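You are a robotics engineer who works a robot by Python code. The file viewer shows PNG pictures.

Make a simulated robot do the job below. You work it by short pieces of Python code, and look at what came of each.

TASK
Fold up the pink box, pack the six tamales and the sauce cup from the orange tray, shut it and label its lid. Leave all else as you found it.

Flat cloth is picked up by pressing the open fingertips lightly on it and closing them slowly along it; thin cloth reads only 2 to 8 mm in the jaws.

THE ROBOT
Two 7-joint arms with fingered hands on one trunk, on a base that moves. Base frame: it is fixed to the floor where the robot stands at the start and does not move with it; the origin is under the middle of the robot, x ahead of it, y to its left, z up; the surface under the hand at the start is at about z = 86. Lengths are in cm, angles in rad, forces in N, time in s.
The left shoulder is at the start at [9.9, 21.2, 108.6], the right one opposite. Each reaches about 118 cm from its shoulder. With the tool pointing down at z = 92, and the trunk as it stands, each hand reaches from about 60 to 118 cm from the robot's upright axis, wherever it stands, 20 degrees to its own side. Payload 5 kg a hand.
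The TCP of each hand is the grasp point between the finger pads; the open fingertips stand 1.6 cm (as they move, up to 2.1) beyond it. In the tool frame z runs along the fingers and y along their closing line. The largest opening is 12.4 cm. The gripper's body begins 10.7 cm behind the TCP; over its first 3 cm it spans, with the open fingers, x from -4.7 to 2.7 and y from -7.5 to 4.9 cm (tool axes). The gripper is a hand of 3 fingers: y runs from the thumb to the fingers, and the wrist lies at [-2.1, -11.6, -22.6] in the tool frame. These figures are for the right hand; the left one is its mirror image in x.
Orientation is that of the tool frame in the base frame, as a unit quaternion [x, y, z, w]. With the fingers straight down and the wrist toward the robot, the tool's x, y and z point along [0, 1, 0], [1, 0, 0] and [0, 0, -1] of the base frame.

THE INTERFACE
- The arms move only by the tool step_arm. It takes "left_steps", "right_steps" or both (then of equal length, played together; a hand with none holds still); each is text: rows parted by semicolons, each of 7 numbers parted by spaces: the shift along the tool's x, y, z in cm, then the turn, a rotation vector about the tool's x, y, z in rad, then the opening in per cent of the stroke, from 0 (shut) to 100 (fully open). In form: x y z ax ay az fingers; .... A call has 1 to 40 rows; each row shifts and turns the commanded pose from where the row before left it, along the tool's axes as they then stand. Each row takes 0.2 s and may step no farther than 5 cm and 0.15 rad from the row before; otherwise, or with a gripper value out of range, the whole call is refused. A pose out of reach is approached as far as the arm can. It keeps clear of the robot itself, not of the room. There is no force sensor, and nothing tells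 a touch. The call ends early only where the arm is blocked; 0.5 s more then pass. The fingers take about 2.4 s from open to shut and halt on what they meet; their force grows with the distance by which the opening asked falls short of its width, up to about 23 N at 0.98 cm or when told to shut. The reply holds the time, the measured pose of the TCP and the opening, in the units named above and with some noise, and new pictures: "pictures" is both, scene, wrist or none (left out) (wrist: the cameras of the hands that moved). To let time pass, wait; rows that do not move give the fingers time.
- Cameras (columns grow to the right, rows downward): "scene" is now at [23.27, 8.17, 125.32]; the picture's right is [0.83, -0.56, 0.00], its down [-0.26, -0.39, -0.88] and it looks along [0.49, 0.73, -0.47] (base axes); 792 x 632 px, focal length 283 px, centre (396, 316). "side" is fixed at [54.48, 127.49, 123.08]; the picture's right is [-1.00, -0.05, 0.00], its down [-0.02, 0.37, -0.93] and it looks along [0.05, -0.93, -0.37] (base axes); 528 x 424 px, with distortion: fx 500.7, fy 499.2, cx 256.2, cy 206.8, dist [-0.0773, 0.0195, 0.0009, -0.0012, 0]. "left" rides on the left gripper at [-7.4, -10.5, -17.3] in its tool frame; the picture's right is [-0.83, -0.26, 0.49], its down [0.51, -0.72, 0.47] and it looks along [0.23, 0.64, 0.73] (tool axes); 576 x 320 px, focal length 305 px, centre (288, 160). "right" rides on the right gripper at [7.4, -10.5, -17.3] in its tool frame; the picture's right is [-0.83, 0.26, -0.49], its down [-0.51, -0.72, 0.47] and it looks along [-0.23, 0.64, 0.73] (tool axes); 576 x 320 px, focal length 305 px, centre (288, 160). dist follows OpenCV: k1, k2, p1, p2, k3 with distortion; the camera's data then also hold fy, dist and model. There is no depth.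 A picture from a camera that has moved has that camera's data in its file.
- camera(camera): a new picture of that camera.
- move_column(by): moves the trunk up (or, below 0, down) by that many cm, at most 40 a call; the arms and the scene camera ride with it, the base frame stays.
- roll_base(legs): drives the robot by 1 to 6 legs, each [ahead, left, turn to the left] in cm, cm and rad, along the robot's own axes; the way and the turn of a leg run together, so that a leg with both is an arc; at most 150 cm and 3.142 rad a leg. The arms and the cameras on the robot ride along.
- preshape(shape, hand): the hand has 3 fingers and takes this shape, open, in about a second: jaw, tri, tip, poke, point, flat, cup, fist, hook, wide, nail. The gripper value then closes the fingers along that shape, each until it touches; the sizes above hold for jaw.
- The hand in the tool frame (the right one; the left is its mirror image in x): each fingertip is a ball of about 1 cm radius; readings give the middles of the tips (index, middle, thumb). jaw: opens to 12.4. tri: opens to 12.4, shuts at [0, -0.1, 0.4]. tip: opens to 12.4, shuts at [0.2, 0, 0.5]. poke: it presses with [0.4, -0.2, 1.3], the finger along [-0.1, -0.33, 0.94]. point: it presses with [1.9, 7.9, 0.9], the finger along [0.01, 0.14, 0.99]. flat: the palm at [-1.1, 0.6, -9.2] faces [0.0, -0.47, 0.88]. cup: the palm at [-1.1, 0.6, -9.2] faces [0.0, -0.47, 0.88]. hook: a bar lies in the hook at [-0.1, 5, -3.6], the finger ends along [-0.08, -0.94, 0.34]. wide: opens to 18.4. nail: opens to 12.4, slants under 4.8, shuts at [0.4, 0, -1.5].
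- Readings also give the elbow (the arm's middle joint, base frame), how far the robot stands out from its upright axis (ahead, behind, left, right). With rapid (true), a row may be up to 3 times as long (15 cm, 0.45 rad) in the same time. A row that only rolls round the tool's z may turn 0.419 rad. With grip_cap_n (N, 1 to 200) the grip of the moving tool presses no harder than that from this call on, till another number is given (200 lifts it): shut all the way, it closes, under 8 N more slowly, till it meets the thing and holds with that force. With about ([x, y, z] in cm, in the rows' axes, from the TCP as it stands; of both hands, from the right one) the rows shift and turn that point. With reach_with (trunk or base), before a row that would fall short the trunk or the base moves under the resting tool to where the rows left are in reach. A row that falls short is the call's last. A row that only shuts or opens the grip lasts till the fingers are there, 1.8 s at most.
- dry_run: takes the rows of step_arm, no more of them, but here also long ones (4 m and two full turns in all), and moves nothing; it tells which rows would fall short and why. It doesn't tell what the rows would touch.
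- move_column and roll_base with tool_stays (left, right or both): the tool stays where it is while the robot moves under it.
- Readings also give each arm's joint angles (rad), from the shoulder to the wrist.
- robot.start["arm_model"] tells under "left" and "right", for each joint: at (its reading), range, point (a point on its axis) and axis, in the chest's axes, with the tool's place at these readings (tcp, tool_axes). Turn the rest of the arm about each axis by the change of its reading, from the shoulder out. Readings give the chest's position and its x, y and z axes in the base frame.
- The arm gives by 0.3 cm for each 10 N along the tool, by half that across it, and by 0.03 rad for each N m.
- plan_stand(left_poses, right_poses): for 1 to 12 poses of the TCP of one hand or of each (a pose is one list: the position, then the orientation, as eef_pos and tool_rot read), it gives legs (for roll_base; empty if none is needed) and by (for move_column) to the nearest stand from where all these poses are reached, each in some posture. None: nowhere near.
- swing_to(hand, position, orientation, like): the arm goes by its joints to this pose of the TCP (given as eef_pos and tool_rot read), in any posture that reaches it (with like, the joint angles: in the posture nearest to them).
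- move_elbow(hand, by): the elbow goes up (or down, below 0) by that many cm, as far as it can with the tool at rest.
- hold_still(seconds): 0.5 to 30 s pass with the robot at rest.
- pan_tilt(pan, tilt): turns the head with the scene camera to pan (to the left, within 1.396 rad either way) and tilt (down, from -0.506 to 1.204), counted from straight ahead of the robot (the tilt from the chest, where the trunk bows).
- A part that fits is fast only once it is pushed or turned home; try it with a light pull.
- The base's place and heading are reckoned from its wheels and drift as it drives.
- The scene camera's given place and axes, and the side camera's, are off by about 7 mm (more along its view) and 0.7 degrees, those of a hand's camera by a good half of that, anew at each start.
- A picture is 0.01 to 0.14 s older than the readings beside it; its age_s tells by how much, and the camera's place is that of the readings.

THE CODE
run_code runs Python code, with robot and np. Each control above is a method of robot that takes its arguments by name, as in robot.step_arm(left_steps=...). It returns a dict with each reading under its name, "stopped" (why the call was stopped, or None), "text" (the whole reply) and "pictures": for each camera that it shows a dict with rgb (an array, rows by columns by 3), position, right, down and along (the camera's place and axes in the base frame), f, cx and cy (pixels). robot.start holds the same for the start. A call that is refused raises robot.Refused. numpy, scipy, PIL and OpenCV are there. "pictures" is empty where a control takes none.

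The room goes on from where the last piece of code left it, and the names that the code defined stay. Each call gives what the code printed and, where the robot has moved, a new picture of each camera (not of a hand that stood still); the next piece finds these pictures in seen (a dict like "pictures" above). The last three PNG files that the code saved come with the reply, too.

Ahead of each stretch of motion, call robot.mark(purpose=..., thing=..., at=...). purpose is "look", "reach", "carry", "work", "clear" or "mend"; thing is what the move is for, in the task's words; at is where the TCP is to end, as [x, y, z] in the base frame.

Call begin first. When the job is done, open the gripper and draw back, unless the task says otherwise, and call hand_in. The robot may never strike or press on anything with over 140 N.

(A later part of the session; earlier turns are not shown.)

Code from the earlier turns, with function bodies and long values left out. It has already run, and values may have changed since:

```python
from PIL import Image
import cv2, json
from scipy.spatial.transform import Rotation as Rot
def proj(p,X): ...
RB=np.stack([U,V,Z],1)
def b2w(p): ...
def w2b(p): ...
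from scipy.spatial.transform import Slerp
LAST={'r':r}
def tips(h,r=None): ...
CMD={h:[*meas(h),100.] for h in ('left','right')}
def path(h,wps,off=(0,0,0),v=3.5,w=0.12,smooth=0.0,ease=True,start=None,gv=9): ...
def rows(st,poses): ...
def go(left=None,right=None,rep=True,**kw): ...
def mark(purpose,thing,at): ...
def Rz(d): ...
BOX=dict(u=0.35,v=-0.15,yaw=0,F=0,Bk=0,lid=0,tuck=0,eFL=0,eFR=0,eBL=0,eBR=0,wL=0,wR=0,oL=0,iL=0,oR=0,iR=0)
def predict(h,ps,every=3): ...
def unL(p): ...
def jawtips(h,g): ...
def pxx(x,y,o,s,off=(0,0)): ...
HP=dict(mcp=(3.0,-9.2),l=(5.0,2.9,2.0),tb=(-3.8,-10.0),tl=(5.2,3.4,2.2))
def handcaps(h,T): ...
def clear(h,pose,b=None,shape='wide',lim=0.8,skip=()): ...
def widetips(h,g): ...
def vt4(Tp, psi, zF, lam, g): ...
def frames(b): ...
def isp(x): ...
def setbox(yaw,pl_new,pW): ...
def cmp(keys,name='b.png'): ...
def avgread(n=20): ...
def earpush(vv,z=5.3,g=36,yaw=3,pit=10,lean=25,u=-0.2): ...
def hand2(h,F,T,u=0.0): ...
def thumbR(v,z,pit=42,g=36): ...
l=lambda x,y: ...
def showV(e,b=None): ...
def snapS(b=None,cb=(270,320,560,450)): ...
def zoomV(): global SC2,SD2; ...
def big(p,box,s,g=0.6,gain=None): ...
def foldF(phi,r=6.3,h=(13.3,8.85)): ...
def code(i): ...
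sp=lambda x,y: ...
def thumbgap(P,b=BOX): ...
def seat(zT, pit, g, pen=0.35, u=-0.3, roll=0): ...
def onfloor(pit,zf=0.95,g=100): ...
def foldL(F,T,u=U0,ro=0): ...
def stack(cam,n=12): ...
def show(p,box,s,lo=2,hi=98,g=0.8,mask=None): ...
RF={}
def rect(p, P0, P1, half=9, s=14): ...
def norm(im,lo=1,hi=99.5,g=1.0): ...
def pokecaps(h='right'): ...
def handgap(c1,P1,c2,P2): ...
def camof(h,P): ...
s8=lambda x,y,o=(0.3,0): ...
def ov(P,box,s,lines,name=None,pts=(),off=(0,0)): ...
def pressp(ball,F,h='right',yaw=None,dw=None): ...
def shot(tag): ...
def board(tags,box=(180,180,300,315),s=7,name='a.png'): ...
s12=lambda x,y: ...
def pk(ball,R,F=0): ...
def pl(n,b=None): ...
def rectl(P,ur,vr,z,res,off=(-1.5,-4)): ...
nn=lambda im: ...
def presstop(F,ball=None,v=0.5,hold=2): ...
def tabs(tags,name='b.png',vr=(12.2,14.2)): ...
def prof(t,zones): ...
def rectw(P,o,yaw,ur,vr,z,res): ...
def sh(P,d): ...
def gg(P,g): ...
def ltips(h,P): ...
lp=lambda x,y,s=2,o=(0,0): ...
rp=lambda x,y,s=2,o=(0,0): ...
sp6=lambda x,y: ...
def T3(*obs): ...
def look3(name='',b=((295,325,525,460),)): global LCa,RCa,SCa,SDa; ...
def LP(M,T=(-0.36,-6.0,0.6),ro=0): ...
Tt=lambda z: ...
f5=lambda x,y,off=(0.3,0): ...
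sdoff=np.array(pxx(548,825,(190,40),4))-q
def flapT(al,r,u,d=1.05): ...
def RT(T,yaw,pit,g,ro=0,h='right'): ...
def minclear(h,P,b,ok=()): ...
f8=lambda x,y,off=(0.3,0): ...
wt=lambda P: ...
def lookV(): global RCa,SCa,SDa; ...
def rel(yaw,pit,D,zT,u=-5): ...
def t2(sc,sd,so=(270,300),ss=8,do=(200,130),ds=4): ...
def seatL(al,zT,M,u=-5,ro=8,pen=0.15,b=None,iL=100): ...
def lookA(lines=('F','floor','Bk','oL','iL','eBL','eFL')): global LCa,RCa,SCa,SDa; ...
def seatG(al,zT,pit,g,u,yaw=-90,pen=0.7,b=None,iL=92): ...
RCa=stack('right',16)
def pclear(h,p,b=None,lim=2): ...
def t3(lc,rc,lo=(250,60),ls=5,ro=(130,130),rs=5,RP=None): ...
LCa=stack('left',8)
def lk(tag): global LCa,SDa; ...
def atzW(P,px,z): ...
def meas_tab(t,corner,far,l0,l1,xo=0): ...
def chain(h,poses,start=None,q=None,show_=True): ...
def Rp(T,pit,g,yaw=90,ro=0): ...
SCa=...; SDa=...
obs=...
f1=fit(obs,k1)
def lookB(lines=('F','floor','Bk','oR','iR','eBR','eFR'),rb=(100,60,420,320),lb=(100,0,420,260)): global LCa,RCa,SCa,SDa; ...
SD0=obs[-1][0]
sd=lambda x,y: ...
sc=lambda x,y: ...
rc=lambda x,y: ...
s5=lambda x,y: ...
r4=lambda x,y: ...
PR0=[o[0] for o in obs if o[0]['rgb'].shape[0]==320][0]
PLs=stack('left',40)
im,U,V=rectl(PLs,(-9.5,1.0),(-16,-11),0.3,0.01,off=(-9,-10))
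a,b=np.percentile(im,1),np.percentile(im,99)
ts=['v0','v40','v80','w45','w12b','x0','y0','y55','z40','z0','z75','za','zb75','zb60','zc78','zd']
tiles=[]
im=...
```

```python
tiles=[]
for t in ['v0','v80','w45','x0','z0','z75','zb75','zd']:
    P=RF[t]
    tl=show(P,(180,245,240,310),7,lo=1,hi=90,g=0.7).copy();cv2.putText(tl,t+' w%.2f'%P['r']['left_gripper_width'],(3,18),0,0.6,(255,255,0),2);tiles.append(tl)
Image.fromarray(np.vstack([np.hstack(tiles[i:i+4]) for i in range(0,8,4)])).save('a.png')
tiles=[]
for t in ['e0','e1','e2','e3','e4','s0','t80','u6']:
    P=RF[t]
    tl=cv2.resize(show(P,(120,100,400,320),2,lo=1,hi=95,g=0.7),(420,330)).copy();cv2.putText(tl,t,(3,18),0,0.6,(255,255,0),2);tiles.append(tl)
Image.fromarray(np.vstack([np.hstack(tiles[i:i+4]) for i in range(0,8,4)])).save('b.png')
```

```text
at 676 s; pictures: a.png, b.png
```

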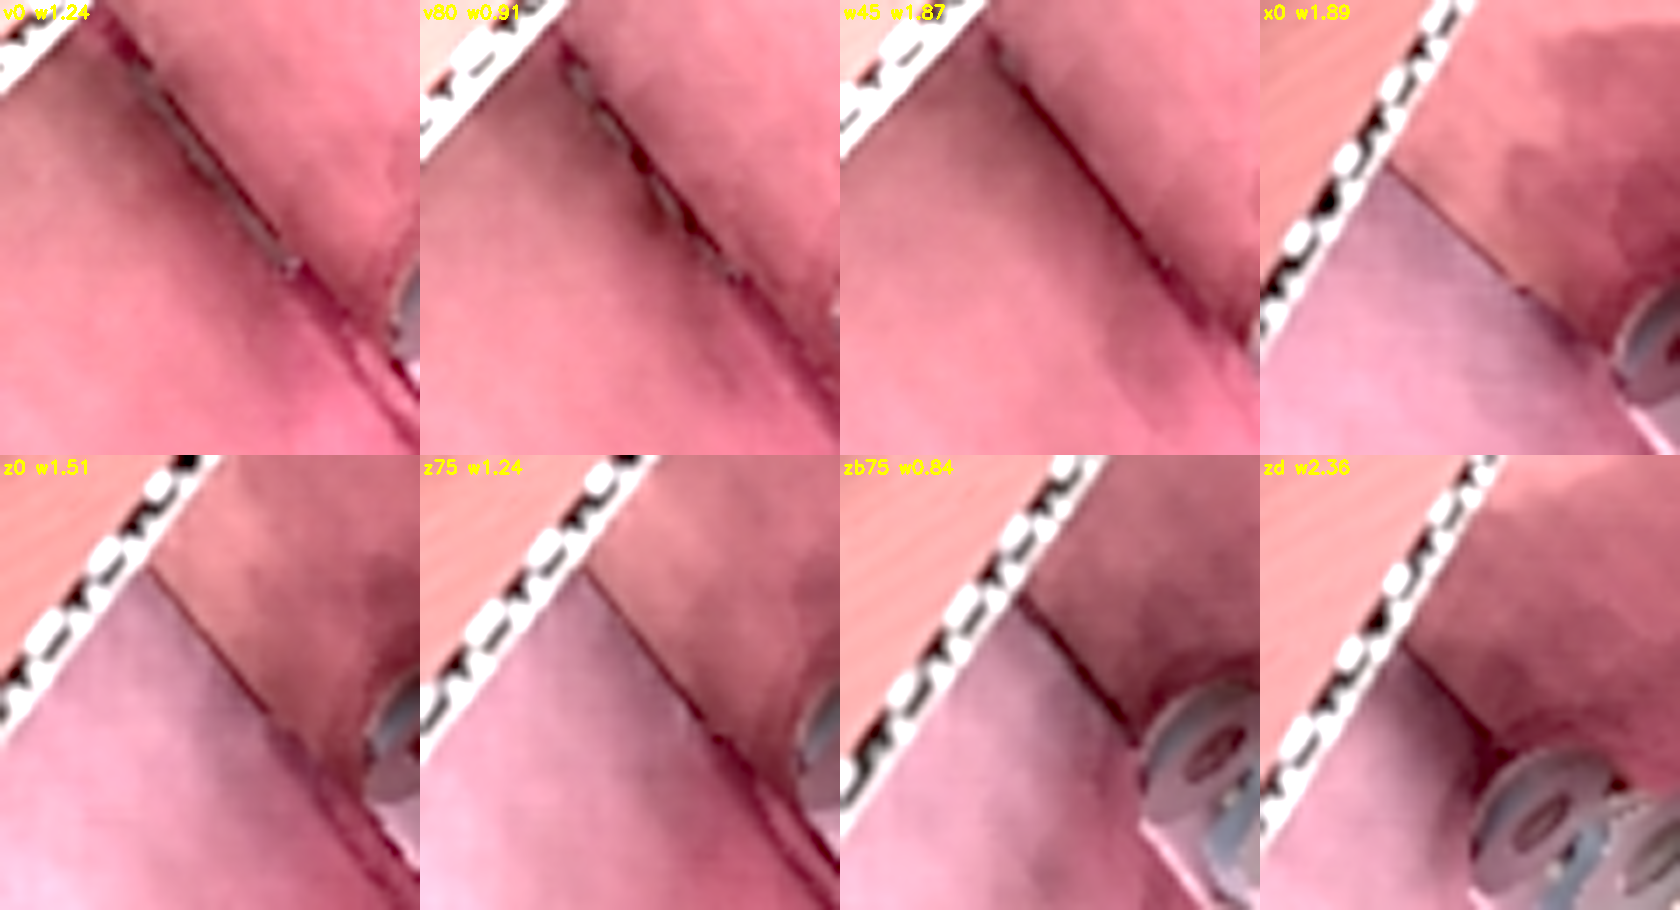

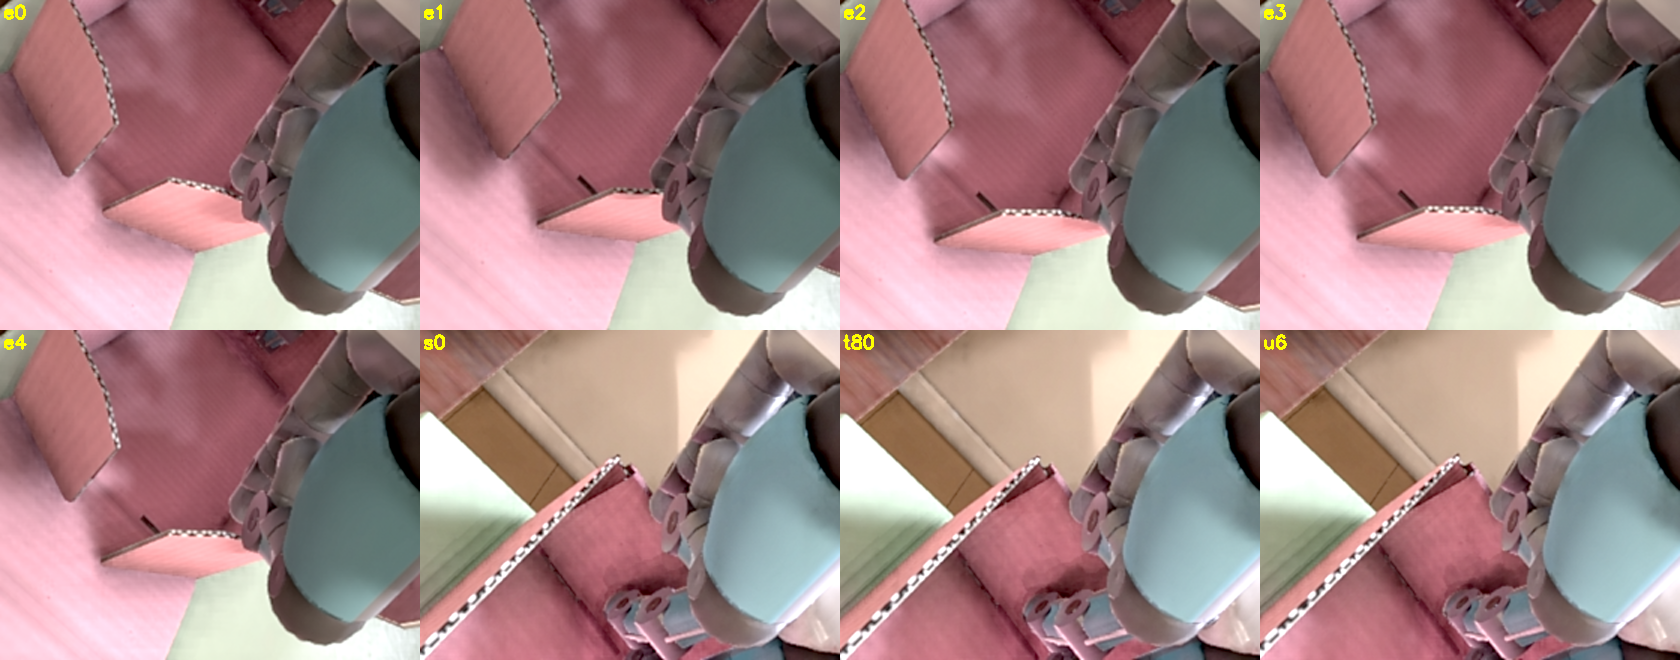

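```python
corn={'v0':(127,120),'v40':(470,118),'v80':(790,114),'w45':(1108,112),'w12b':(118,470),'x0':(408,488),'y0':(765,480),'y55':(1113,437),'z40':(150,770),'z0':(472,762),'z75':(800,768),'za':(1115,765),'zb75':(162,1088),'zb60':(475,1098),'zc78':(792,1095),'zd':(1060,1125)}
tiles=[];PRF={}
for t in ts:
    P=RF[t];c=np.array(corn[t])%320;px=np.array(pxx(c[0],c[1],(225,170),4))
    X=atzW(P,px,8.6)
    # direction of the wall's top edge: from the silhouette
    best=None
    for yw in np.arange(-8,10,0.5):
        d=Rz(yw)@np.array([1.,0,0]);a=proj(P,b2w(X+d*0.3));b=proj(P,b2w(X+d*1.3));t_=(b-a)/np.linalg.norm(b-a);n=np.array([t_[1],-t_[0]])
        if abs(yw-(4 if t in('x0','zd') else 0))<0.1: best=(t_,n)
    t_,n=best
    A,B=np.meshgrid(np.arange(-22,18,0.1),np.arange(12,-10,-0.1))
    q=px+A[...,None]*t_+B[...,None]*n
    im=cv2.remap(P['rgb'].astype(np.float32),q[...,0].astype(np.float32),q[...,1].astype(np.float32),cv2.INTER_CUBIC)
    PRF[t]=im
    tl=(np.clip(im/np.percentile(im,97),0,1)**0.8*255).astype(np.uint8).copy();cv2.putText(tl,t,(3,18),0,0.6,(0,0,255),2)
    for y in range(0,220,20): tl[y,-8:]=255
    tiles.append(tl)
Image.fromarray(np.vstack([np.hstack(tiles[i:i+4]) for i in range(0,16,4)])).save('a.png')
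P=RF['zd'];X=atzW(P,pxx(100,165,(225,170),4),8.6)
for d in ((0,0,1),(0,1,0),(1,0,0)): 
    e=proj(P,b2w(X+np.array(d)*0.1))-proj(P,b2w(X));print(d,(e@t_*10).round(1),(e@n*10).round(1))
```

```text
(0, 0, 1) 3.1 10.9
(0, 1, 0) -3.0 9.1
(1, 0, 0) 13.2 -0.6
at 676 s; pictures: a.png
```

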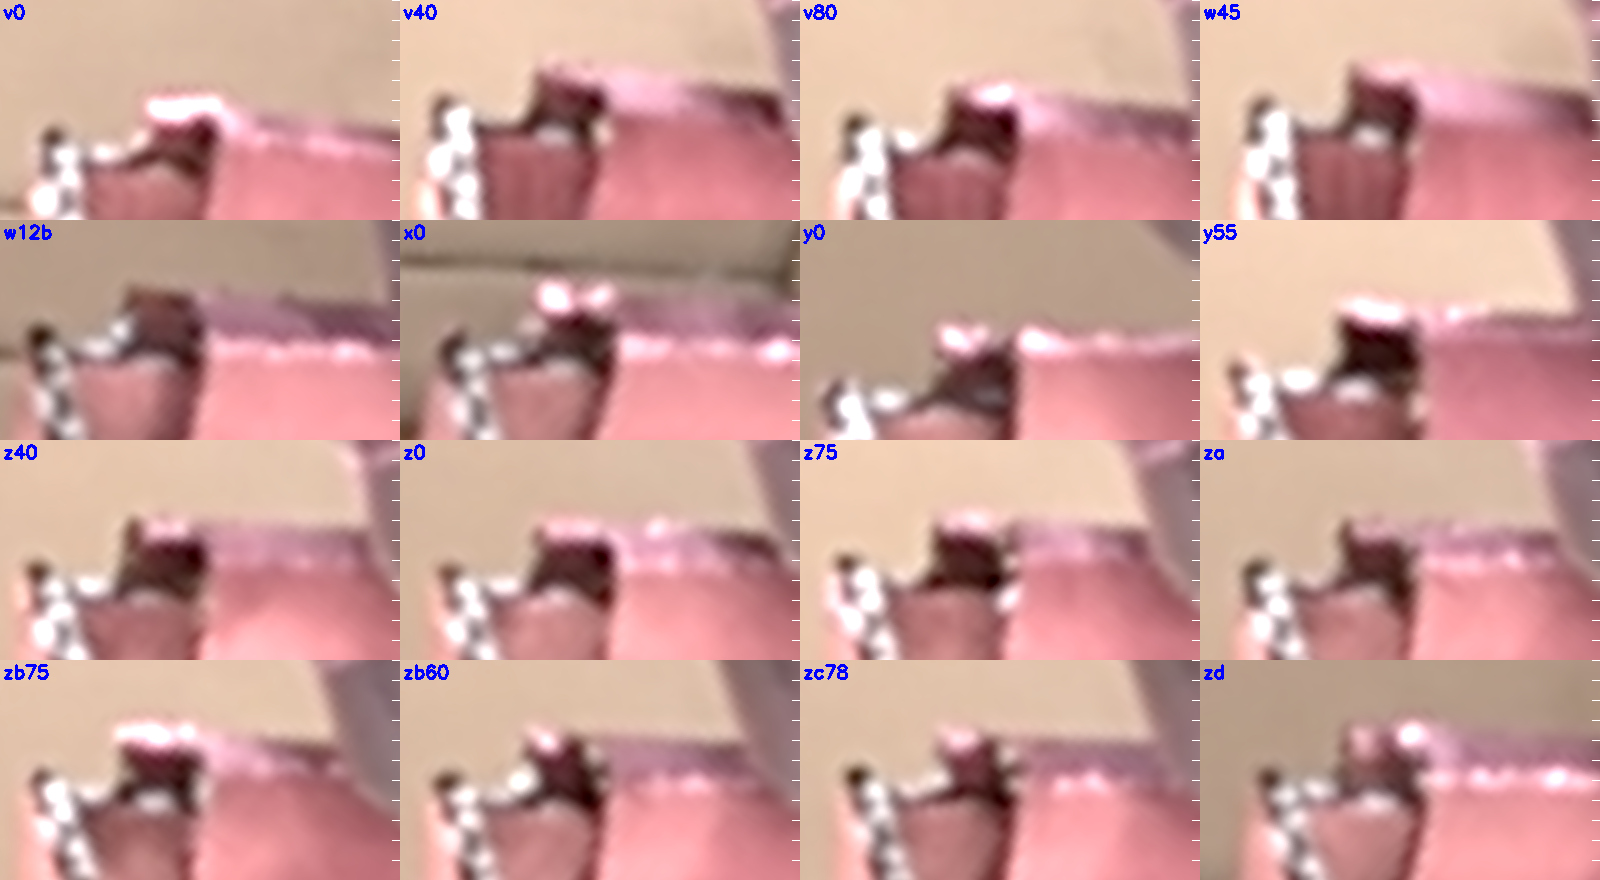

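```python
for t in ts:
    P=RF[t];c=np.array(corn[t])%320;px=np.array(pxx(c[0],c[1],(225,170),4))
    X=atzW(P,px+np.array([1.5,4]),8.75);C=w2b(P['position']);d=X-C
    el=np.degrees(np.arctan2(-d[2],d[1]))
    im=PRF[t]
    # shear out the residual slope of the edge, then average along it
    best=None
    for sl in np.arange(-0.25,0.15,0.01):
        cols=np.arange(240,330)
        pr=np.mean([np.stack([np.interp(np.arange(220)+sl*(-(x-240)),np.arange(220),im[:,x,k]) for k in range(3)],1) for x in cols],0)
        sc_=np.abs(np.diff(pr,axis=0)).sum(1);sc_=(sc_**2).sum()
        if best is None or sc_>best[0]: best=(sc_,sl,pr)
    pr=best[2];hue=pr[:,1]/pr[:,0];bl=pr[:,2]/pr[:,0]
    top=hue[20:50].mean();bot=hue[180:210].mean()
    y1=np.argmax(hue[50:]<top-0.06)+50
    b0=bl[185:215].mean();yb=y1+np.argmax(bl[y1:y1+70]);y2=yb+np.argmax(bl[yb:]<(bl[yb]+b0)/2)
    scale=305/((b2w(X)-P['position'])@P['along'])*10
    print(t,'el %.1f'%el,'dist %.1f'%np.linalg.norm(d),'slope %.2f'%best[1],y1,y2,'band %.3f'%((y2-y1)/scale),'tau %.0f'%(el-np.degrees(np.arcsin(np.clip(((y2-y1)/scale-0.24)/0.65,-1,1)))),'w',P['r']['left_gripper_width'],X.round(1))
```

```text
v0 el 40.1 dist 22.9 slope -0.12 106 144 band 0.281 tau 36 w 1.24 [-7.3 26.9  8.8]
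v40 el 38.9 dist 21.9 slope 0.00 78 117 band 0.276 tau 36 w 0.86 [-7.3 26.5  8.8]
v80 el 38.2 dist 21.8 slope -0.15 90 132 band 0.296 tau 33 w 0.91 [-7.4 26.5  8.8]
w45 el 38.8 dist 21.5 slope -0.09 70 120 band 0.348 tau 29 w 1.87 [-7.7 26.2  8.8]
w12b el 41.4 dist 20.7 slope -0.04 74 136 band 0.413 tau 26 w 1.9 [-7.8 25.1  8.8]
x0 el 43.3 dist 21.9 slope -0.02 74 136 band 0.434 tau 26 w 1.89 [-7.6 25.4  8.8]
y0 el 38.4 dist 23.1 slope 0.00 102 135 band 0.244 tau 38 w 2.87 [-8.7 27.6  8.8]
y55 el 35.2 dist 21.6 slope 0.14 97 119 band 0.154 tau 43 w 3.98 [-9.  27.6  8.8]
z40 el 36.2 dist 21.2 slope -0.06 80 122 band 0.288 tau 32 w 1.89 [-8.8 27.   8.8]
z0 el 36.1 dist 21.8 slope 0.09 91 133 band 0.296 tau 31 w 1.51 [-8.6 27.3  8.8]
z75 el 35.4 dist 21.5 slope 0.00 84 120 band 0.250 tau 34 w 1.24 [-8.8 27.2  8.8]
za el 36.1 dist 21.6 slope 0.07 88 133 band 0.314 tau 30 w 0.91 [-8.8 27.2  8.8]
zb75 el 35.0 dist 21.4 slope -0.12 73 111 band 0.263 tau 33 w 0.84 [-8.8 27.4  8.8]
zb60 el 35.6 dist 21.7 slope -0.02 78 130 band 0.364 tau 25 w 2.35 [-8.7 27.5  8.8]
zc78 el 35.3 dist 21.4 slope 0.00 79 131 band 0.360 tau 25 w 2.35 [-8.9 27.2  8.8]
zd el 39.5 dist 22.1 slope 0.00 66 128 band 0.439 tau 22 w 2.36 [-8.9 26.7  8.8]
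at 676 s; pictures: none, as the robot has not moved
```

```python
def rectp(P,panel,xr,yr,res,off,zoff=0,b=None):
    p,R=frames(b or BOX)[panel];X,Y=np.meshgrid(np.arange(*xr,res),np.arange(yr[1],yr[0],-res))
    W=p+np.stack([X,Y,np.full_like(X,zoff)],-1).reshape(-1,3)@R.T;q=proj(P,b2w(W))+np.array(off)
    return cv2.remap(P['rgb'].astype(np.float32),q[:,0].reshape(X.shape).astype(np.float32),q[:,1].reshape(X.shape).astype(np.float32),cv2.INTER_CUBIC),X[0],Y[:,0]
nrm=lambda im,lo=1,hi=99:(np.clip((im-np.percentile(im,lo))/(np.percentile(im,hi)-np.percentile(im,lo)),0,1)*255).astype(np.uint8)
# front wall's top edge seen from the left hand camera, on the plane of the edge
im,U,V=rectl(PLs,(-12,-8.5),(-14,-2),8.15,0.01,off=(-9,-10))
Image.fromarray(nrm(im).transpose(1,0,2).copy()).save('a.png')
# the flat strip of the right flap from the right camera (now) and earlier
PRs=stack('right',30)
im2,X,Y=rectp(PRs,'oR',(-9.5,3),(-10.5,-6.5),0.01,(-1.5,-4),0.15,dict(BOX,oR=14))
b0=dict(BOX,**f1)
im3,X,Y=rectp(PR0,'oR',(-9.5,3),(-10.5,-6.5),0.01,(-1.5,-4),0.15,b0)
Image.fromarray(np.vstack([nrm(im2,20,99),nrm(im3,12,99.5)])).save('b.png')
m=(X>-6)&(X<2);pr=im3[:,m].mean((1,2));print(' '.join('%.2f:%.1f'%(Y[i],pr[i]) for i in range(100,300,5)))
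im4,X,Y=rectp(PR0,'iR',(-9.5,3),(-10,-6.5),0.01,(-1.5,-4),0.15,b0)
im5,X,Y=rectp(PLs,'iR',(-9.5,3),(-10,-6.5),0.01,(-9,-10),0.15,dict(BOX,oR=14,iR=2))
Image.fromarray(np.vstack([nrm(im4),nrm(im5)])).save('c.png')
```

```text
-7.50:130.0 -7.55:129.5 -7.60:128.8 -7.65:127.8 -7.70:126.7 -7.75:125.5 -7.80:124.2 -7.85:122.9 -7.90:121.8 -7.95:120.7 -8.00:119.7 -8.05:118.9 -8.10:118.2 -8.15:117.6 -8.20:117.3 -8.25:117.3 -8.30:117.5 -8.35:117.9 -8.40:118.5 -8.45:119.1 -8.50:119.6 -8.55:119.9 -8.60:120.0 -8.65:119.8 -8.70:119.3 -8.75:118.7 -8.80:118.0 -8.85:117.4 -8.90:116.9 -8.95:116.9 -9.00:117.2 -9.05:118.1 -9.10:119.5 -9.15:121.2 -9.20:123.2 -9.25:125.2 -9.30:127.1 -9.35:128.7 -9.40:130.0 -9.45:130.7
at 676 s; pictures: a.png, b.png, c.png
```

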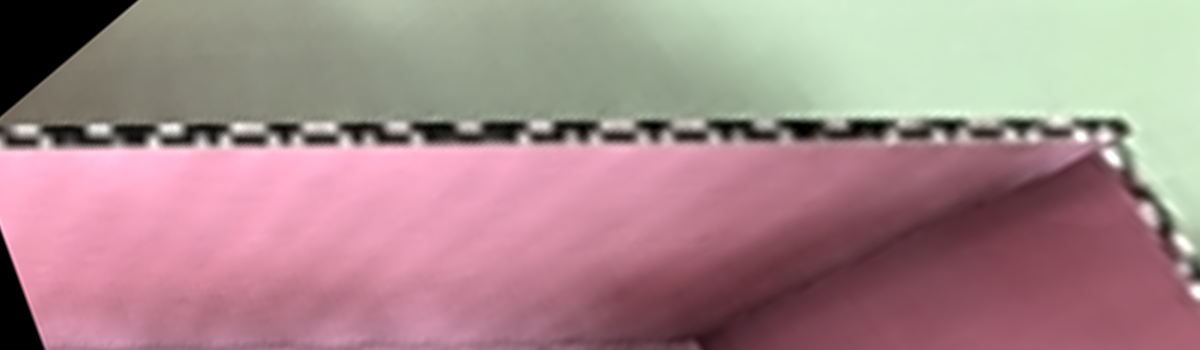

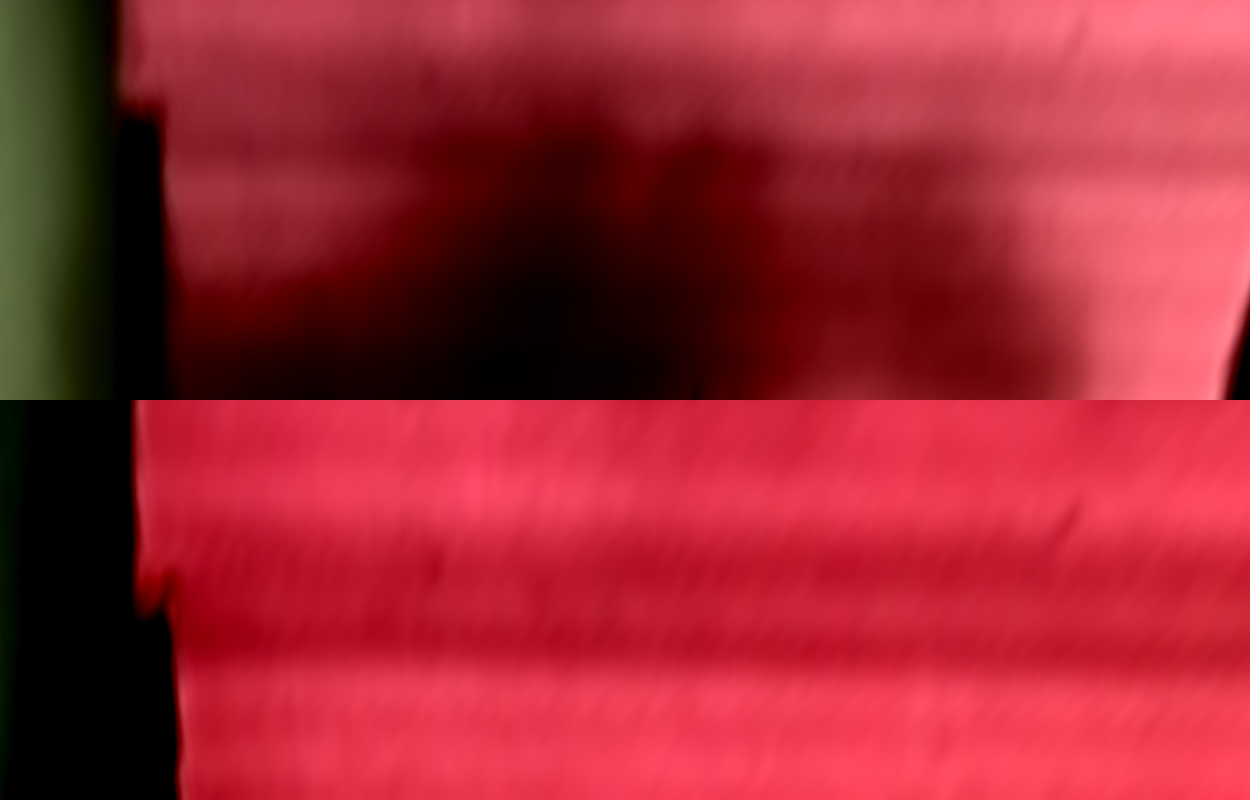

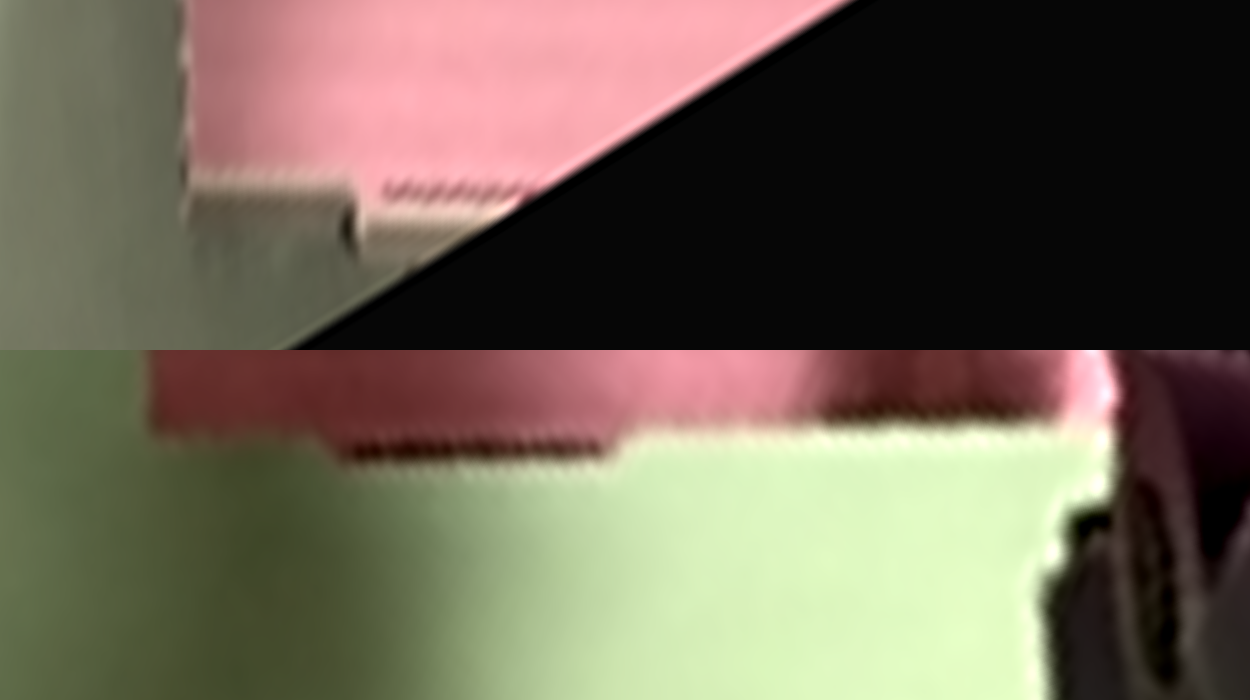

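```python
Image.fromarray(show(PRs,(145,225,215,275),18,lo=1,hi=99,g=0.7)).save('a.png')
Image.fromarray(show(PRs,(262,280,332,320),18,lo=1,hi=99,g=0.7)).save('b.png')
Image.fromarray(show(PLs,(280,60,330,100),22,lo=1,hi=99,g=0.7)).save('c.png')
print(unL(w2b(PRs['position'])))
```

```text
[ -6.43 -44.98  18.68]
at 676 s; pictures: a.png, b.png, c.png
```

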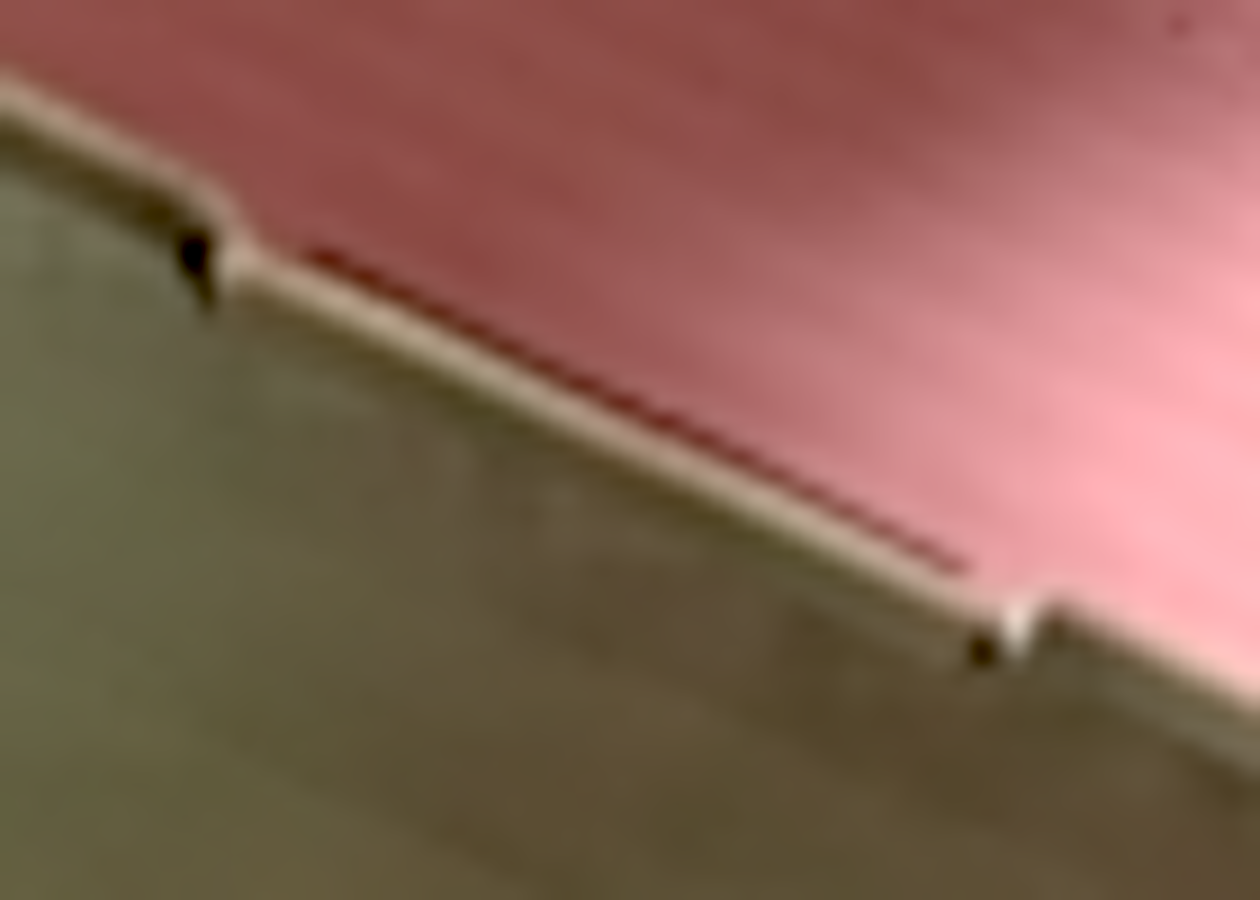

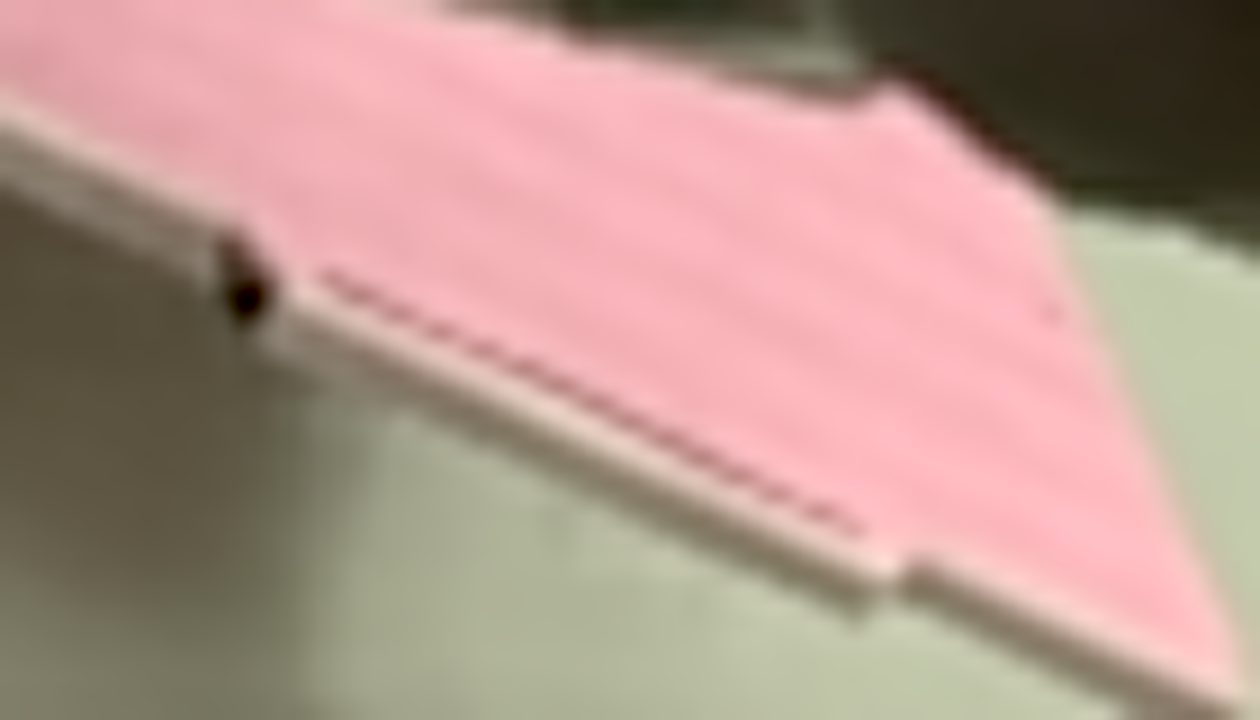

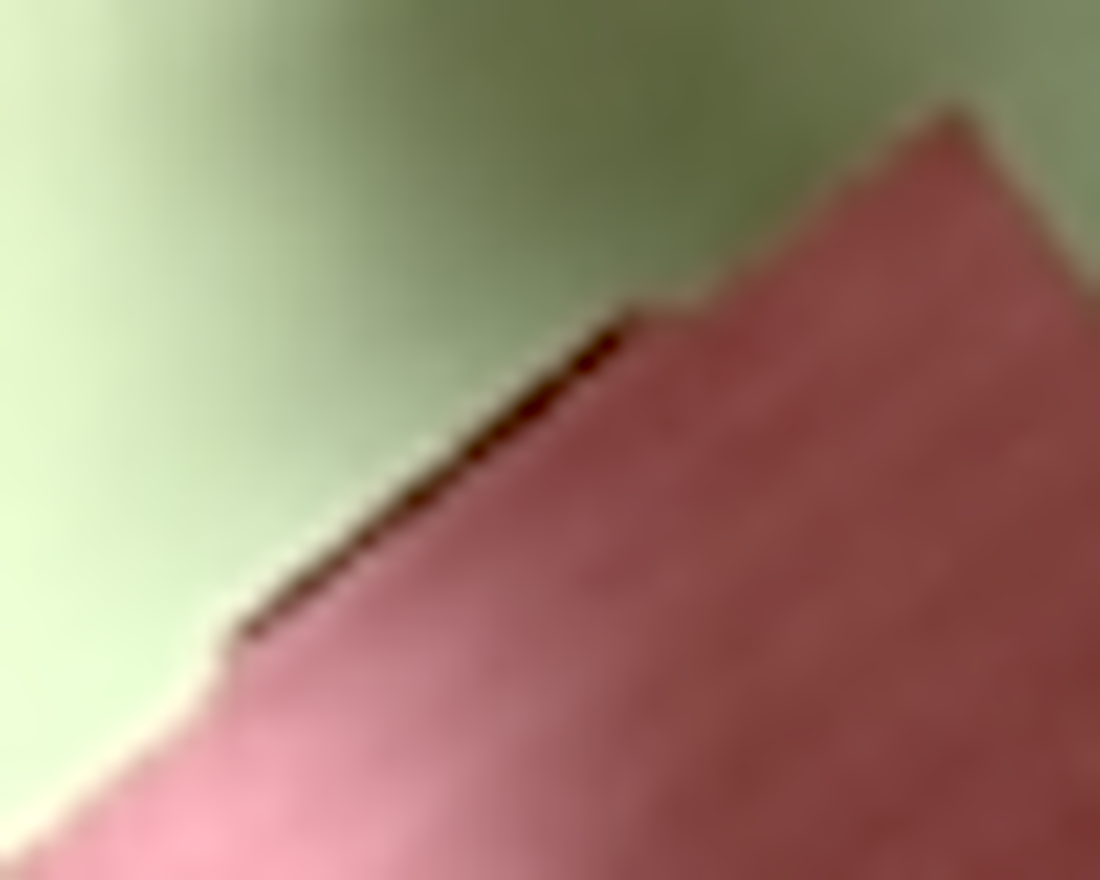

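```python
BOX.update(oR=14.5,iR=2,eBL=80)
print({k:round(float(v),1) for k,v in BOX.items()})
print(HP)
for lam in (52,57,62):
  for psi in (6,10):
    for Tp,zF in (((-9.85,-14.0,2.0),2.5),):
        V=vt4(Tp,psi,zF,lam,100);print(lam,psi,wt(V),clear('right',V,lim=0.7))
bu=dict(BOX,F=90,Bk=90,oR=4,lid=0)
for lam in (57,62,68):
    for g in (88,):
        V=vt4((-9.2,-13.9,5.8),8,4.9,lam,g);print('up',lam,wt(V),clear('right',V,bu,lim=0.7))
print(np.round(widetips('right',100),2),np.round(widetips('right',88),2))
for a,c,r,n in handcaps('right',widetips('right',90))[:9]: print(n,a.round(1),c.round(1),r)
```

```text
{'u': -0.8, 'v': -5.8, 'yaw': 2.1, 'F': 74.8, 'Bk': 75.5, 'lid': -1.0, 'tuck': 0.0, 'eFL': 80.7, 'eFR': 64.4, 'eBL': 80.0, 'eBR': 64.4, 'wL': 0.0, 'wR': 0.0, 'oL': 41.4, 'iL': 108.9, 'oR': 14.5, 'iR': 2.0, 'roll': 0.0, 'pit': 0.0, 'z': 0.0}
{'mcp': (4.6, -8.8), 'l': (5.6, 3.0, 2.2), 'tb': (-3.8, -10.0), 'tl': (5.2, 3.4, 2.2)}
52 6 [[10.22, -11.21, 3.59], [10.48, -12.7, 1.65], [-9.85, -13.9, 2.12]] {'f0-Bk': -0.28, 'f0-eBR': -0.24, 'f1-Bk': 0.7, 'f1-table': 0.65, 'th1-F': 0.39, 'th1-eFR': -0.42, 'th2-F': -0.18, 'th2-eFR': -0.25, 'palm-eBR': -0.23}
52 10 [[9.98, -9.81, 3.59], [10.35, -11.29, 1.65], [-9.85, -13.9, 2.12]] {'f0-Bk': -0.69, 'f0-eBR': -0.82, 'f1-Bk': 0.47, 'f1-eBR': 0.51, 'f1-table': 0.65, 'th0-eFR': 0.23, 'th1-F': 0.31, 'th1-eFR': -0.56, 'th2-F': -0.21, 'th2-eFR': -0.36, 'palm-eBR': -1.14}
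57 6 [[10.22, -11.27, 3.65], [10.48, -12.59, 1.59], [-9.85, -13.9, 2.12]] {'f0-eBR': -0.11, 'f0-Bk': -0.16, 'f1-table': 0.59, 'th1-F': 0.45, 'th1-eFR': -0.35, 'th2-F': -0.16, 'th2-eFR': -0.23, 'palm-eBR': 0.21}
57 10 [[9.99, -9.87, 3.65], [10.33, -11.17, 1.59], [-9.85, -13.9, 2.12]] {'f0-Bk': -0.51, 'f0-eBR': -0.47, 'f1-Bk': 0.57, 'f1-eBR': 0.62, 'f1-table': 0.59, 'th0-eFR': 0.58, 'th1-F': 0.37, 'th1-eFR': -0.49, 'th2-F': -0.19, 'th2-eFR': -0.29, 'palm-eBR': -0.69}
62 6 [[10.23, -11.33, 3.7], [10.47, -12.47, 1.54], [-9.85, -13.9, 2.12]] {'f0-Bk': -0.07, 'f0-eBR': 0.0, 'f1-table': 0.54, 'th1-F': 0.5, 'th1-eFR': -0.28, 'th2-F': -0.14, 'th2-eFR': -0.2, 'palm-eBR': 0.64, 'palm-iR': 0.65, 'wrist-iR': 0.31}
62 10 [[10.0, -9.94, 3.7], [10.32, -11.05, 1.54], [-9.85, -13.9, 2.12]] {'f0-Bk': -0.35, 'f0-eBR': -0.3, 'f1-Bk': 0.56, 'f1-table': 0.54, 'th1-F': 0.42, 'th1-eFR': -0.42, 'th2-F': -0.18, 'th2-eFR': -0.25, 'palm-eBR': -0.23, 'wrist-iR': 0.43}
up 57 [[8.66, -10.76, 6.05], [8.81, -12.1, 3.99], [-9.2, -13.8, 5.92]] {'f0-wR': -0.46, 'f0-Bk': -0.68, 'f0-lid': 0.37, 'f0-eBR': 0.11, 'f1-Bk': -0.53, 'f1-eBR': 0.05, 'th1-F': 0.52, 'th1-eFR': -0.03, 'th2-F': -0.16, 'th2-eFR': -0.21}
up 62 [[8.67, -10.83, 6.11], [8.79, -11.98, 3.93], [-9.2, -13.8, 5.92]] {'f0-wR': 0.05, 'f0-Bk': -0.67, 'f0-lid': 0.54, 'f0-eBR': 0.11, 'f1-Bk': -0.55, 'f1-eBR': 0.07, 'th1-F': 0.6, 'th1-eFR': 0.04, 'th2-F': -0.16, 'th2-eFR': -0.19}
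up 68 [[8.68, -10.91, 6.16], [8.77, -11.83, 3.88], [-9.2, -13.8, 5.92]] {'f0-wR': 0.65, 'f0-Bk': -0.66, 'f0-eBR': 0.11, 'f1-Bk': -0.57, 'f1-eBR': 0.08, 'th1-F': 0.68, 'th1-eFR': 0.11, 'th2-F': -0.15, 'th2-eFR': -0.17}
[[  0.88  10.1   -1.85]
 [ -1.58  10.13  -1.85]
 [  0.   -10.18  -1.9 ]] [[ 0.88  9.   -0.63]
 [-1.58  9.03 -0.63]
 [ 0.   -9.08 -0.68]]
f0 [ 0.9  4.6 -8.8] [ 0.9  9.4 -5.9] 1.15
f0 [ 0.9  9.4 -5.9] [ 0.9  9.6 -2.9] 1.1
f0 [ 0.9  9.6 -2.9] [ 0.9  9.2 -0.8] 1.0
f1 [-1.6  4.6 -8.8] [-1.6  9.4 -5.9] 1.15
f1 [-1.6  9.4 -5.9] [-1.6  9.6 -2.9] 1.1
f1 [-1.6  9.6 -2.9] [-1.6  9.2 -0.8] 1.0
th0 [  0.   -3.8 -10. ] [ 0.  -6.9 -5.8] 1.7
th1 [ 0.  -6.9 -5.8] [ 0.  -8.  -2.6] 1.2
th2 [ 0.  -8.  -2.6] [ 0.  -9.3 -0.8] 1.0
at 676 s; pictures: none, as the robot has not moved
```

```python
LAM=59
V0=vt4((-10.1,-24.0,12.5),6,12.8,LAM,100);V1=vt4((-10.0,-16.6,2.9),6,3.2,LAM,100);V2=vt4((-9.95,-14.3,2.0),6.5,2.5,LAM,100);V3=vt4((-9.3,-13.9,5.6),7,4.8,64,100)
for x in chain('right',[V0,V1,V2,V3]): print(x)
print(clear('right',V0,lim=3),clear('right',V1,lim=1),clear('right',V2,lim=0.5),wt(V2))
SL=[seatG(41.4,4.4,0,100,-1.5,-90,pen=-0.7,iL=109),seatG(41.4,4.4,0,100,-1.5,-90,pen=0.1,iL=109),seatG(56,5.5,-10,100,-1.5,-90,pen=0.45,iL=109),seatG(70,6.5,-19,100,-1.5,-90,pen=0.55,iL=103)]
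for P,al,il in zip(SL,(41.4,41.4,56,70),(109,109,109,103)): print(ltips('left',P),clear('left',P,dict(BOX,oL=al,iL=il),shape='jaw',lim=1.5))
wL=[gg(sh(CMD['left'],(0,2,5)),95),sh(SL[0],(0,-6,12)),sh(SL[0],(0,0.5,8.5)),SL[0]]
psL=path('left',wL,v=3.2,w=0.1,smooth=0.8);print(len(psL),[minclear('left',q,BOX)[0] for q in psL]);predict('left',psL,5)
```

```text
(np.float64(0.0), np.float64(0.02), [1.51, 1.33, -1.52, 1.97, -0.6, 0.29, 3.0], [[-19.0, -57.0, 26.0], [-44.0, -72.0, 36.0], [-9.0, -49.0, 21.0]])
(np.float64(0.03), np.float64(0.0), [1.34, 1.16, -1.5, 1.92, -0.61, 0.14, 2.9], [[-18.0, -51.0, 17.0], [-39.0, -69.0, 30.0], [-9.0, -42.0, 12.0]])
(np.float64(0.11), np.float64(0.0), [1.35, 1.12, -1.53, 1.92, -0.62, 0.1, 2.9], [[-17.0, -49.0, 16.0], [-37.0, -68.0, 29.0], [-9.0, -39.0, 11.0]])
(np.float64(0.04), np.float64(0.0), [1.39, 1.12, -1.52, 1.92, -0.57, 0.17, 2.96], [[-16.0, -49.0, 18.0], [-37.0, -68.0, 30.0], [-8.0, -39.0, 13.0]])
{'f0-wR': 1.51} {'f0-Bk': -0.23, 'f0-eBR': -0.22} {'f0-Bk': -0.18, 'f0-eBR': -0.13, 'th1-eFR': -0.02, 'th2-F': 0.16, 'th2-eFR': 0.09} [[10.1, -11.42, 3.67], [10.36, -12.66, 1.57], [-9.95, -14.2, 2.12]]
[[-2.3, 8.2, 4.3], [0.1, 8.2, 4.3], [-1.5, 22.6, 4.4]] {'th1-oL': 1.15, 'th1-sL': 0.85, 'th1-iL': 0.88, 'th2-oL': 1.26, 'th2-sL': 1.14, 'th2-iL': 1.22}
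[[-2.3, 7.3, 4.3], [0.1, 7.3, 4.3], [-1.5, 21.7, 4.4]] {'th0-iL': 1.3, 'th1-oL': 0.43, 'th1-sL': 0.06, 'th1-iL': 0.1, 'th2-oL': 0.44, 'th2-sL': 0.31, 'th2-iL': 0.38}
[[-2.3, 6.1, 2.9], [0.1, 6.1, 2.9], [-1.5, 20.2, 5.5]] {'th0-sL': 1.16, 'th0-iL': 0.82, 'th1-oL': -0.09, 'th1-sL': -0.29, 'th1-iL': -0.25, 'th2-oL': 0.09, 'th2-sL': 0.03, 'th2-iL': 0.37}
[[-2.3, 5.1, 1.7], [0.1, 5.1, 1.7], [-1.5, 18.6, 6.5]] {'f0-floor': 0.43, 'f0-table': 0.72, 'f1-floor': 0.43, 'f1-table': 0.72, 'th0-eFL': 1.28, 'th0-sL': 0.94, 'th0-iL': 0.59, 'th1-eFL': 1.17, 'th1-oL': -0.22, 'th1-sL': -0.39, 'th1-iL': -0.34, 'th2-oL': -0.02, 'th2-sL': -0.06, 'th2-iL': 0.44}
15 [2.08, 3.08, 4, 4, 4, 4, 4, 4, 4, 4, 4, 3.47, 1.98, 1.3, 0.85]
0 [ -0.8 -17.7   9.9] [ 1.33  0.46 -1.03  1.89  1.24 -1.19 -0.39] e 0.00 m 0.62 bulb,elb,wr [-6.  8. 26.] [-20.  34.  17.] [-1. -4. 31.]
5 [-1.8 -5.8 15.4] [ 1.36  0.65 -0.92  1.98  1.45 -1.31 -0.43] e 0.00 m 0.53 bulb,elb,wr [-7. 18. 32.] [-23.  42.  22.] [-1.  7. 37.]
10 [-2.9  8.5 13.5] [ 1.28  0.89 -0.83  1.99  1.62 -1.35 -0.63] e 0.00 m 0.52 bulb,elb,wr [-10.  30.  32.] [-30.  51.  24.] [-1. 20. 36.]
14 [-2.9  9.4  4.8] [ 1.16  0.9  -0.87  1.94  1.56 -1.25 -0.73] e 0.00 m 0.57 bulb,elb,wr [-10.  31.  25.] [-33.  51.  21.] [-1. 21. 27.]
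at 676 s; pictures: none, as the robot has not moved
```

```python
p,R,g=CMD['right']
mid=[p+np.array([-0.5,0.5,4.0]),Slerp([0,1],Rot.from_matrix([R,V0[1]]))(0.3).as_matrix(),55]
psR=path('right',[mid,V0],v=3,w=0.12,smooth=0.8)
n=max(len(psL),len(psR));LL=psL+[psL[-1]]*n;RR=psR+[psR[-1]]*n
print(len(psR),[minclear('right',q,BOX)[0] for q in psR]);print([handgap(handcaps('right',jawtips('right',RR[i][2])),RR[i],handcaps('left',jawtips('left',LL[i][2])),LL[i])[0] for i in range(n)])
rest_=path('right',[V1,V2,V3],start=V0,v=3)
t=robot.dry_run(right_steps=rows(CMD['right'],psR+rest_))['text'];print(t)
t2=robot.dry_run(left_steps=rows(CMD['left'],psL))['text'];print(t2)
```

```text
15 [1.92, 2.38, 3.09, 3.81, 4, 4, 4, 4, 4, 4, 4, 4, 3.78, 3.6, 3.51]
[1.79, 2.65, 4.64, 7.36, 10.39, 12.94, 15.51, 18.13, 20.67, 22.99, 24.82, 25.57, 25.56, 25.55, 25.58]
every row is in reach
right fingertips at the last pose, as now bent (base frame): [[56.8, 33.8, 91.1], [57.2, 32.9, 89.0], [52.4, 30.9, 90.6]]
every row is in reach
left fingertips at the last pose, as now bent (base frame): [[45.1, 49.7, 90.3], [47.5, 50.3, 90.3], [41.2, 62.2, 90.4]]
at 676 s; pictures: scene, side
```

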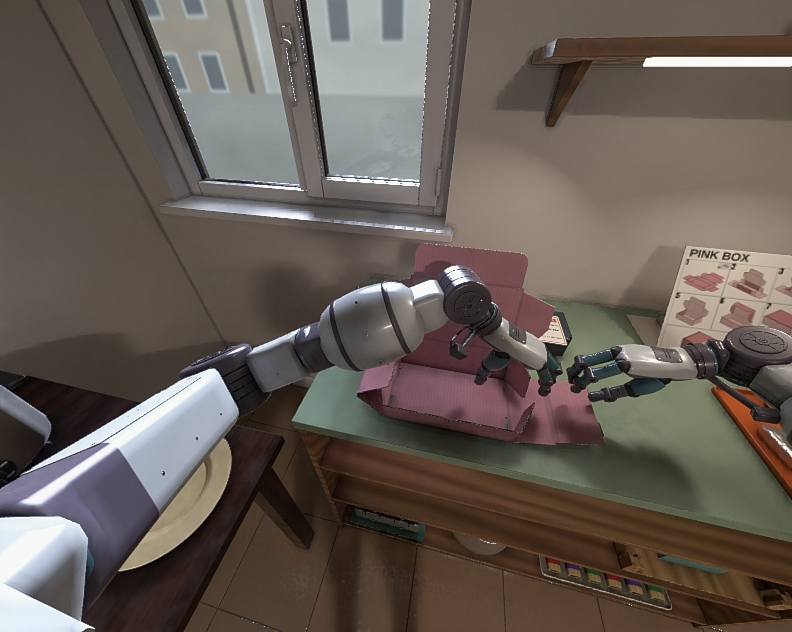

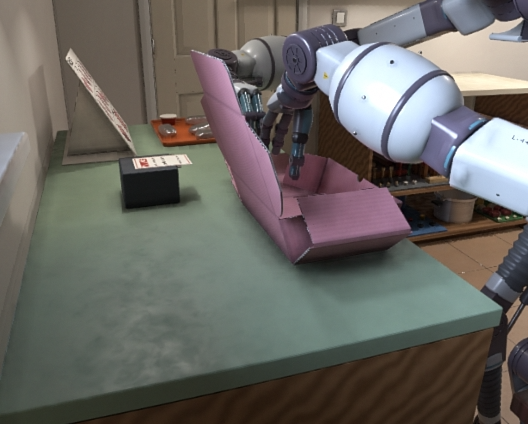

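```python
mark('mend','left side wall and long walls of the pink box',SL[0][0])
go(left=psL,right=[CMD['right']]*2+psR)
LAST['r']=robot.preshape(shape='wide',hand='right');CMD['right'][2]=100
V1=vt4((-10.0,-17.6,3.3),6,3.5,LAM,100)
P3=path('right',[sh(V1,(0,-1.2,4.0)),V1],v=1.8,w=0.06,smooth=0.5);print([min(list(clear('right',q,lim=4).values())+[4]) for q in P3])
go(right=P3)
def lookC(lines=('F','floor','Bk','lid','oL','iL','eBR','eFR')):
    global SCa,SDa,LCa,RCa
    SCa=stack('scene',8);SDa=stack('side',8);LCa=stack('left',8);RCa=stack('right',8)
    tp=[unL(t) for t in list(tips('left'))+list(tips('right'))]
    ln=[pl(n) for n in lines]
    ov(SCa,(340,310,600,470),5,ln,name='a.png',off=(0.3,0),pts=tp)
    ov(SDa,(180,40,440,290),4,ln,name='b.png',off=sdoff,pts=tp)
    Image.fromarray(np.vstack([ov(RCa,(0,0,576,320),2,ln,off=(-1.5,-4),pts=tp),ov(LCa,(0,0,576,320),2,[],off=(-9,-10))])).save('c.png')
    print('L',[t.round(2).tolist() for t in tp[:3]],'R',[t.round(2).tolist() for t in tp[3:]],LAST['r']['left_gripper_width'],LAST['r']['right_gripper_width'])
lookC()
```

```text
left tcp [-2.65  9.35  4.75] err [ 0.24 -0.08 -0.05] rot err [ 0.    0.   -0.23] w 12.15 elbow [-33.  51.  21.] q [ 1.16  0.89 -0.87  1.93  1.56 -1.26 -0.74]
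   tips [[-3.32, 2.21, 4.44], [-0.83, 2.3, 4.22], [-2.86, 16.65, 4.58]]
right tcp [ -0.13 -27.39  12.01] err [ 0.07 -0.34  0.05] rot err [ 0.04 -0.08 -0.16] w 10.95 elbow [-44. -72.  35.] q [ 1.43  1.33 -1.43  1.96 -0.64  0.31  3.02]
   tips [[6.19, -25.63, 12.77], [6.37, -26.91, 10.61], [-6.63, -28.03, 11.66]]
[1.36, 1.04, 0.59, 0.17, 0.2, 0.67, 0.73, 0.55, 0.46]
right tcp [ -0.38 -20.96   2.6 ] err [-0.05 -0.31 -0.11] rot err [ 0.08  0.1  -0.01] w 18.34 elbow [-39. -70.  32.] q [ 1.45  1.18 -1.62  1.92 -0.29  0.15  2.6 ]
   tips [[9.79, -20.75, 4.51], [10.04, -21.88, 2.45], [-10.4, -24.13, 3.42]]
L [[-2.16, 8.15, 4.45], [0.33, 8.15, 4.23], [-1.19, 22.56, 4.59]] R [[10.09, -15.29, 4.51], [10.3, -16.42, 2.45], [-10.2, -17.93, 3.42]] 12.15 18.34
at 683 s; pictures: scene, right, left, side, a.png, b.png, c.png
```

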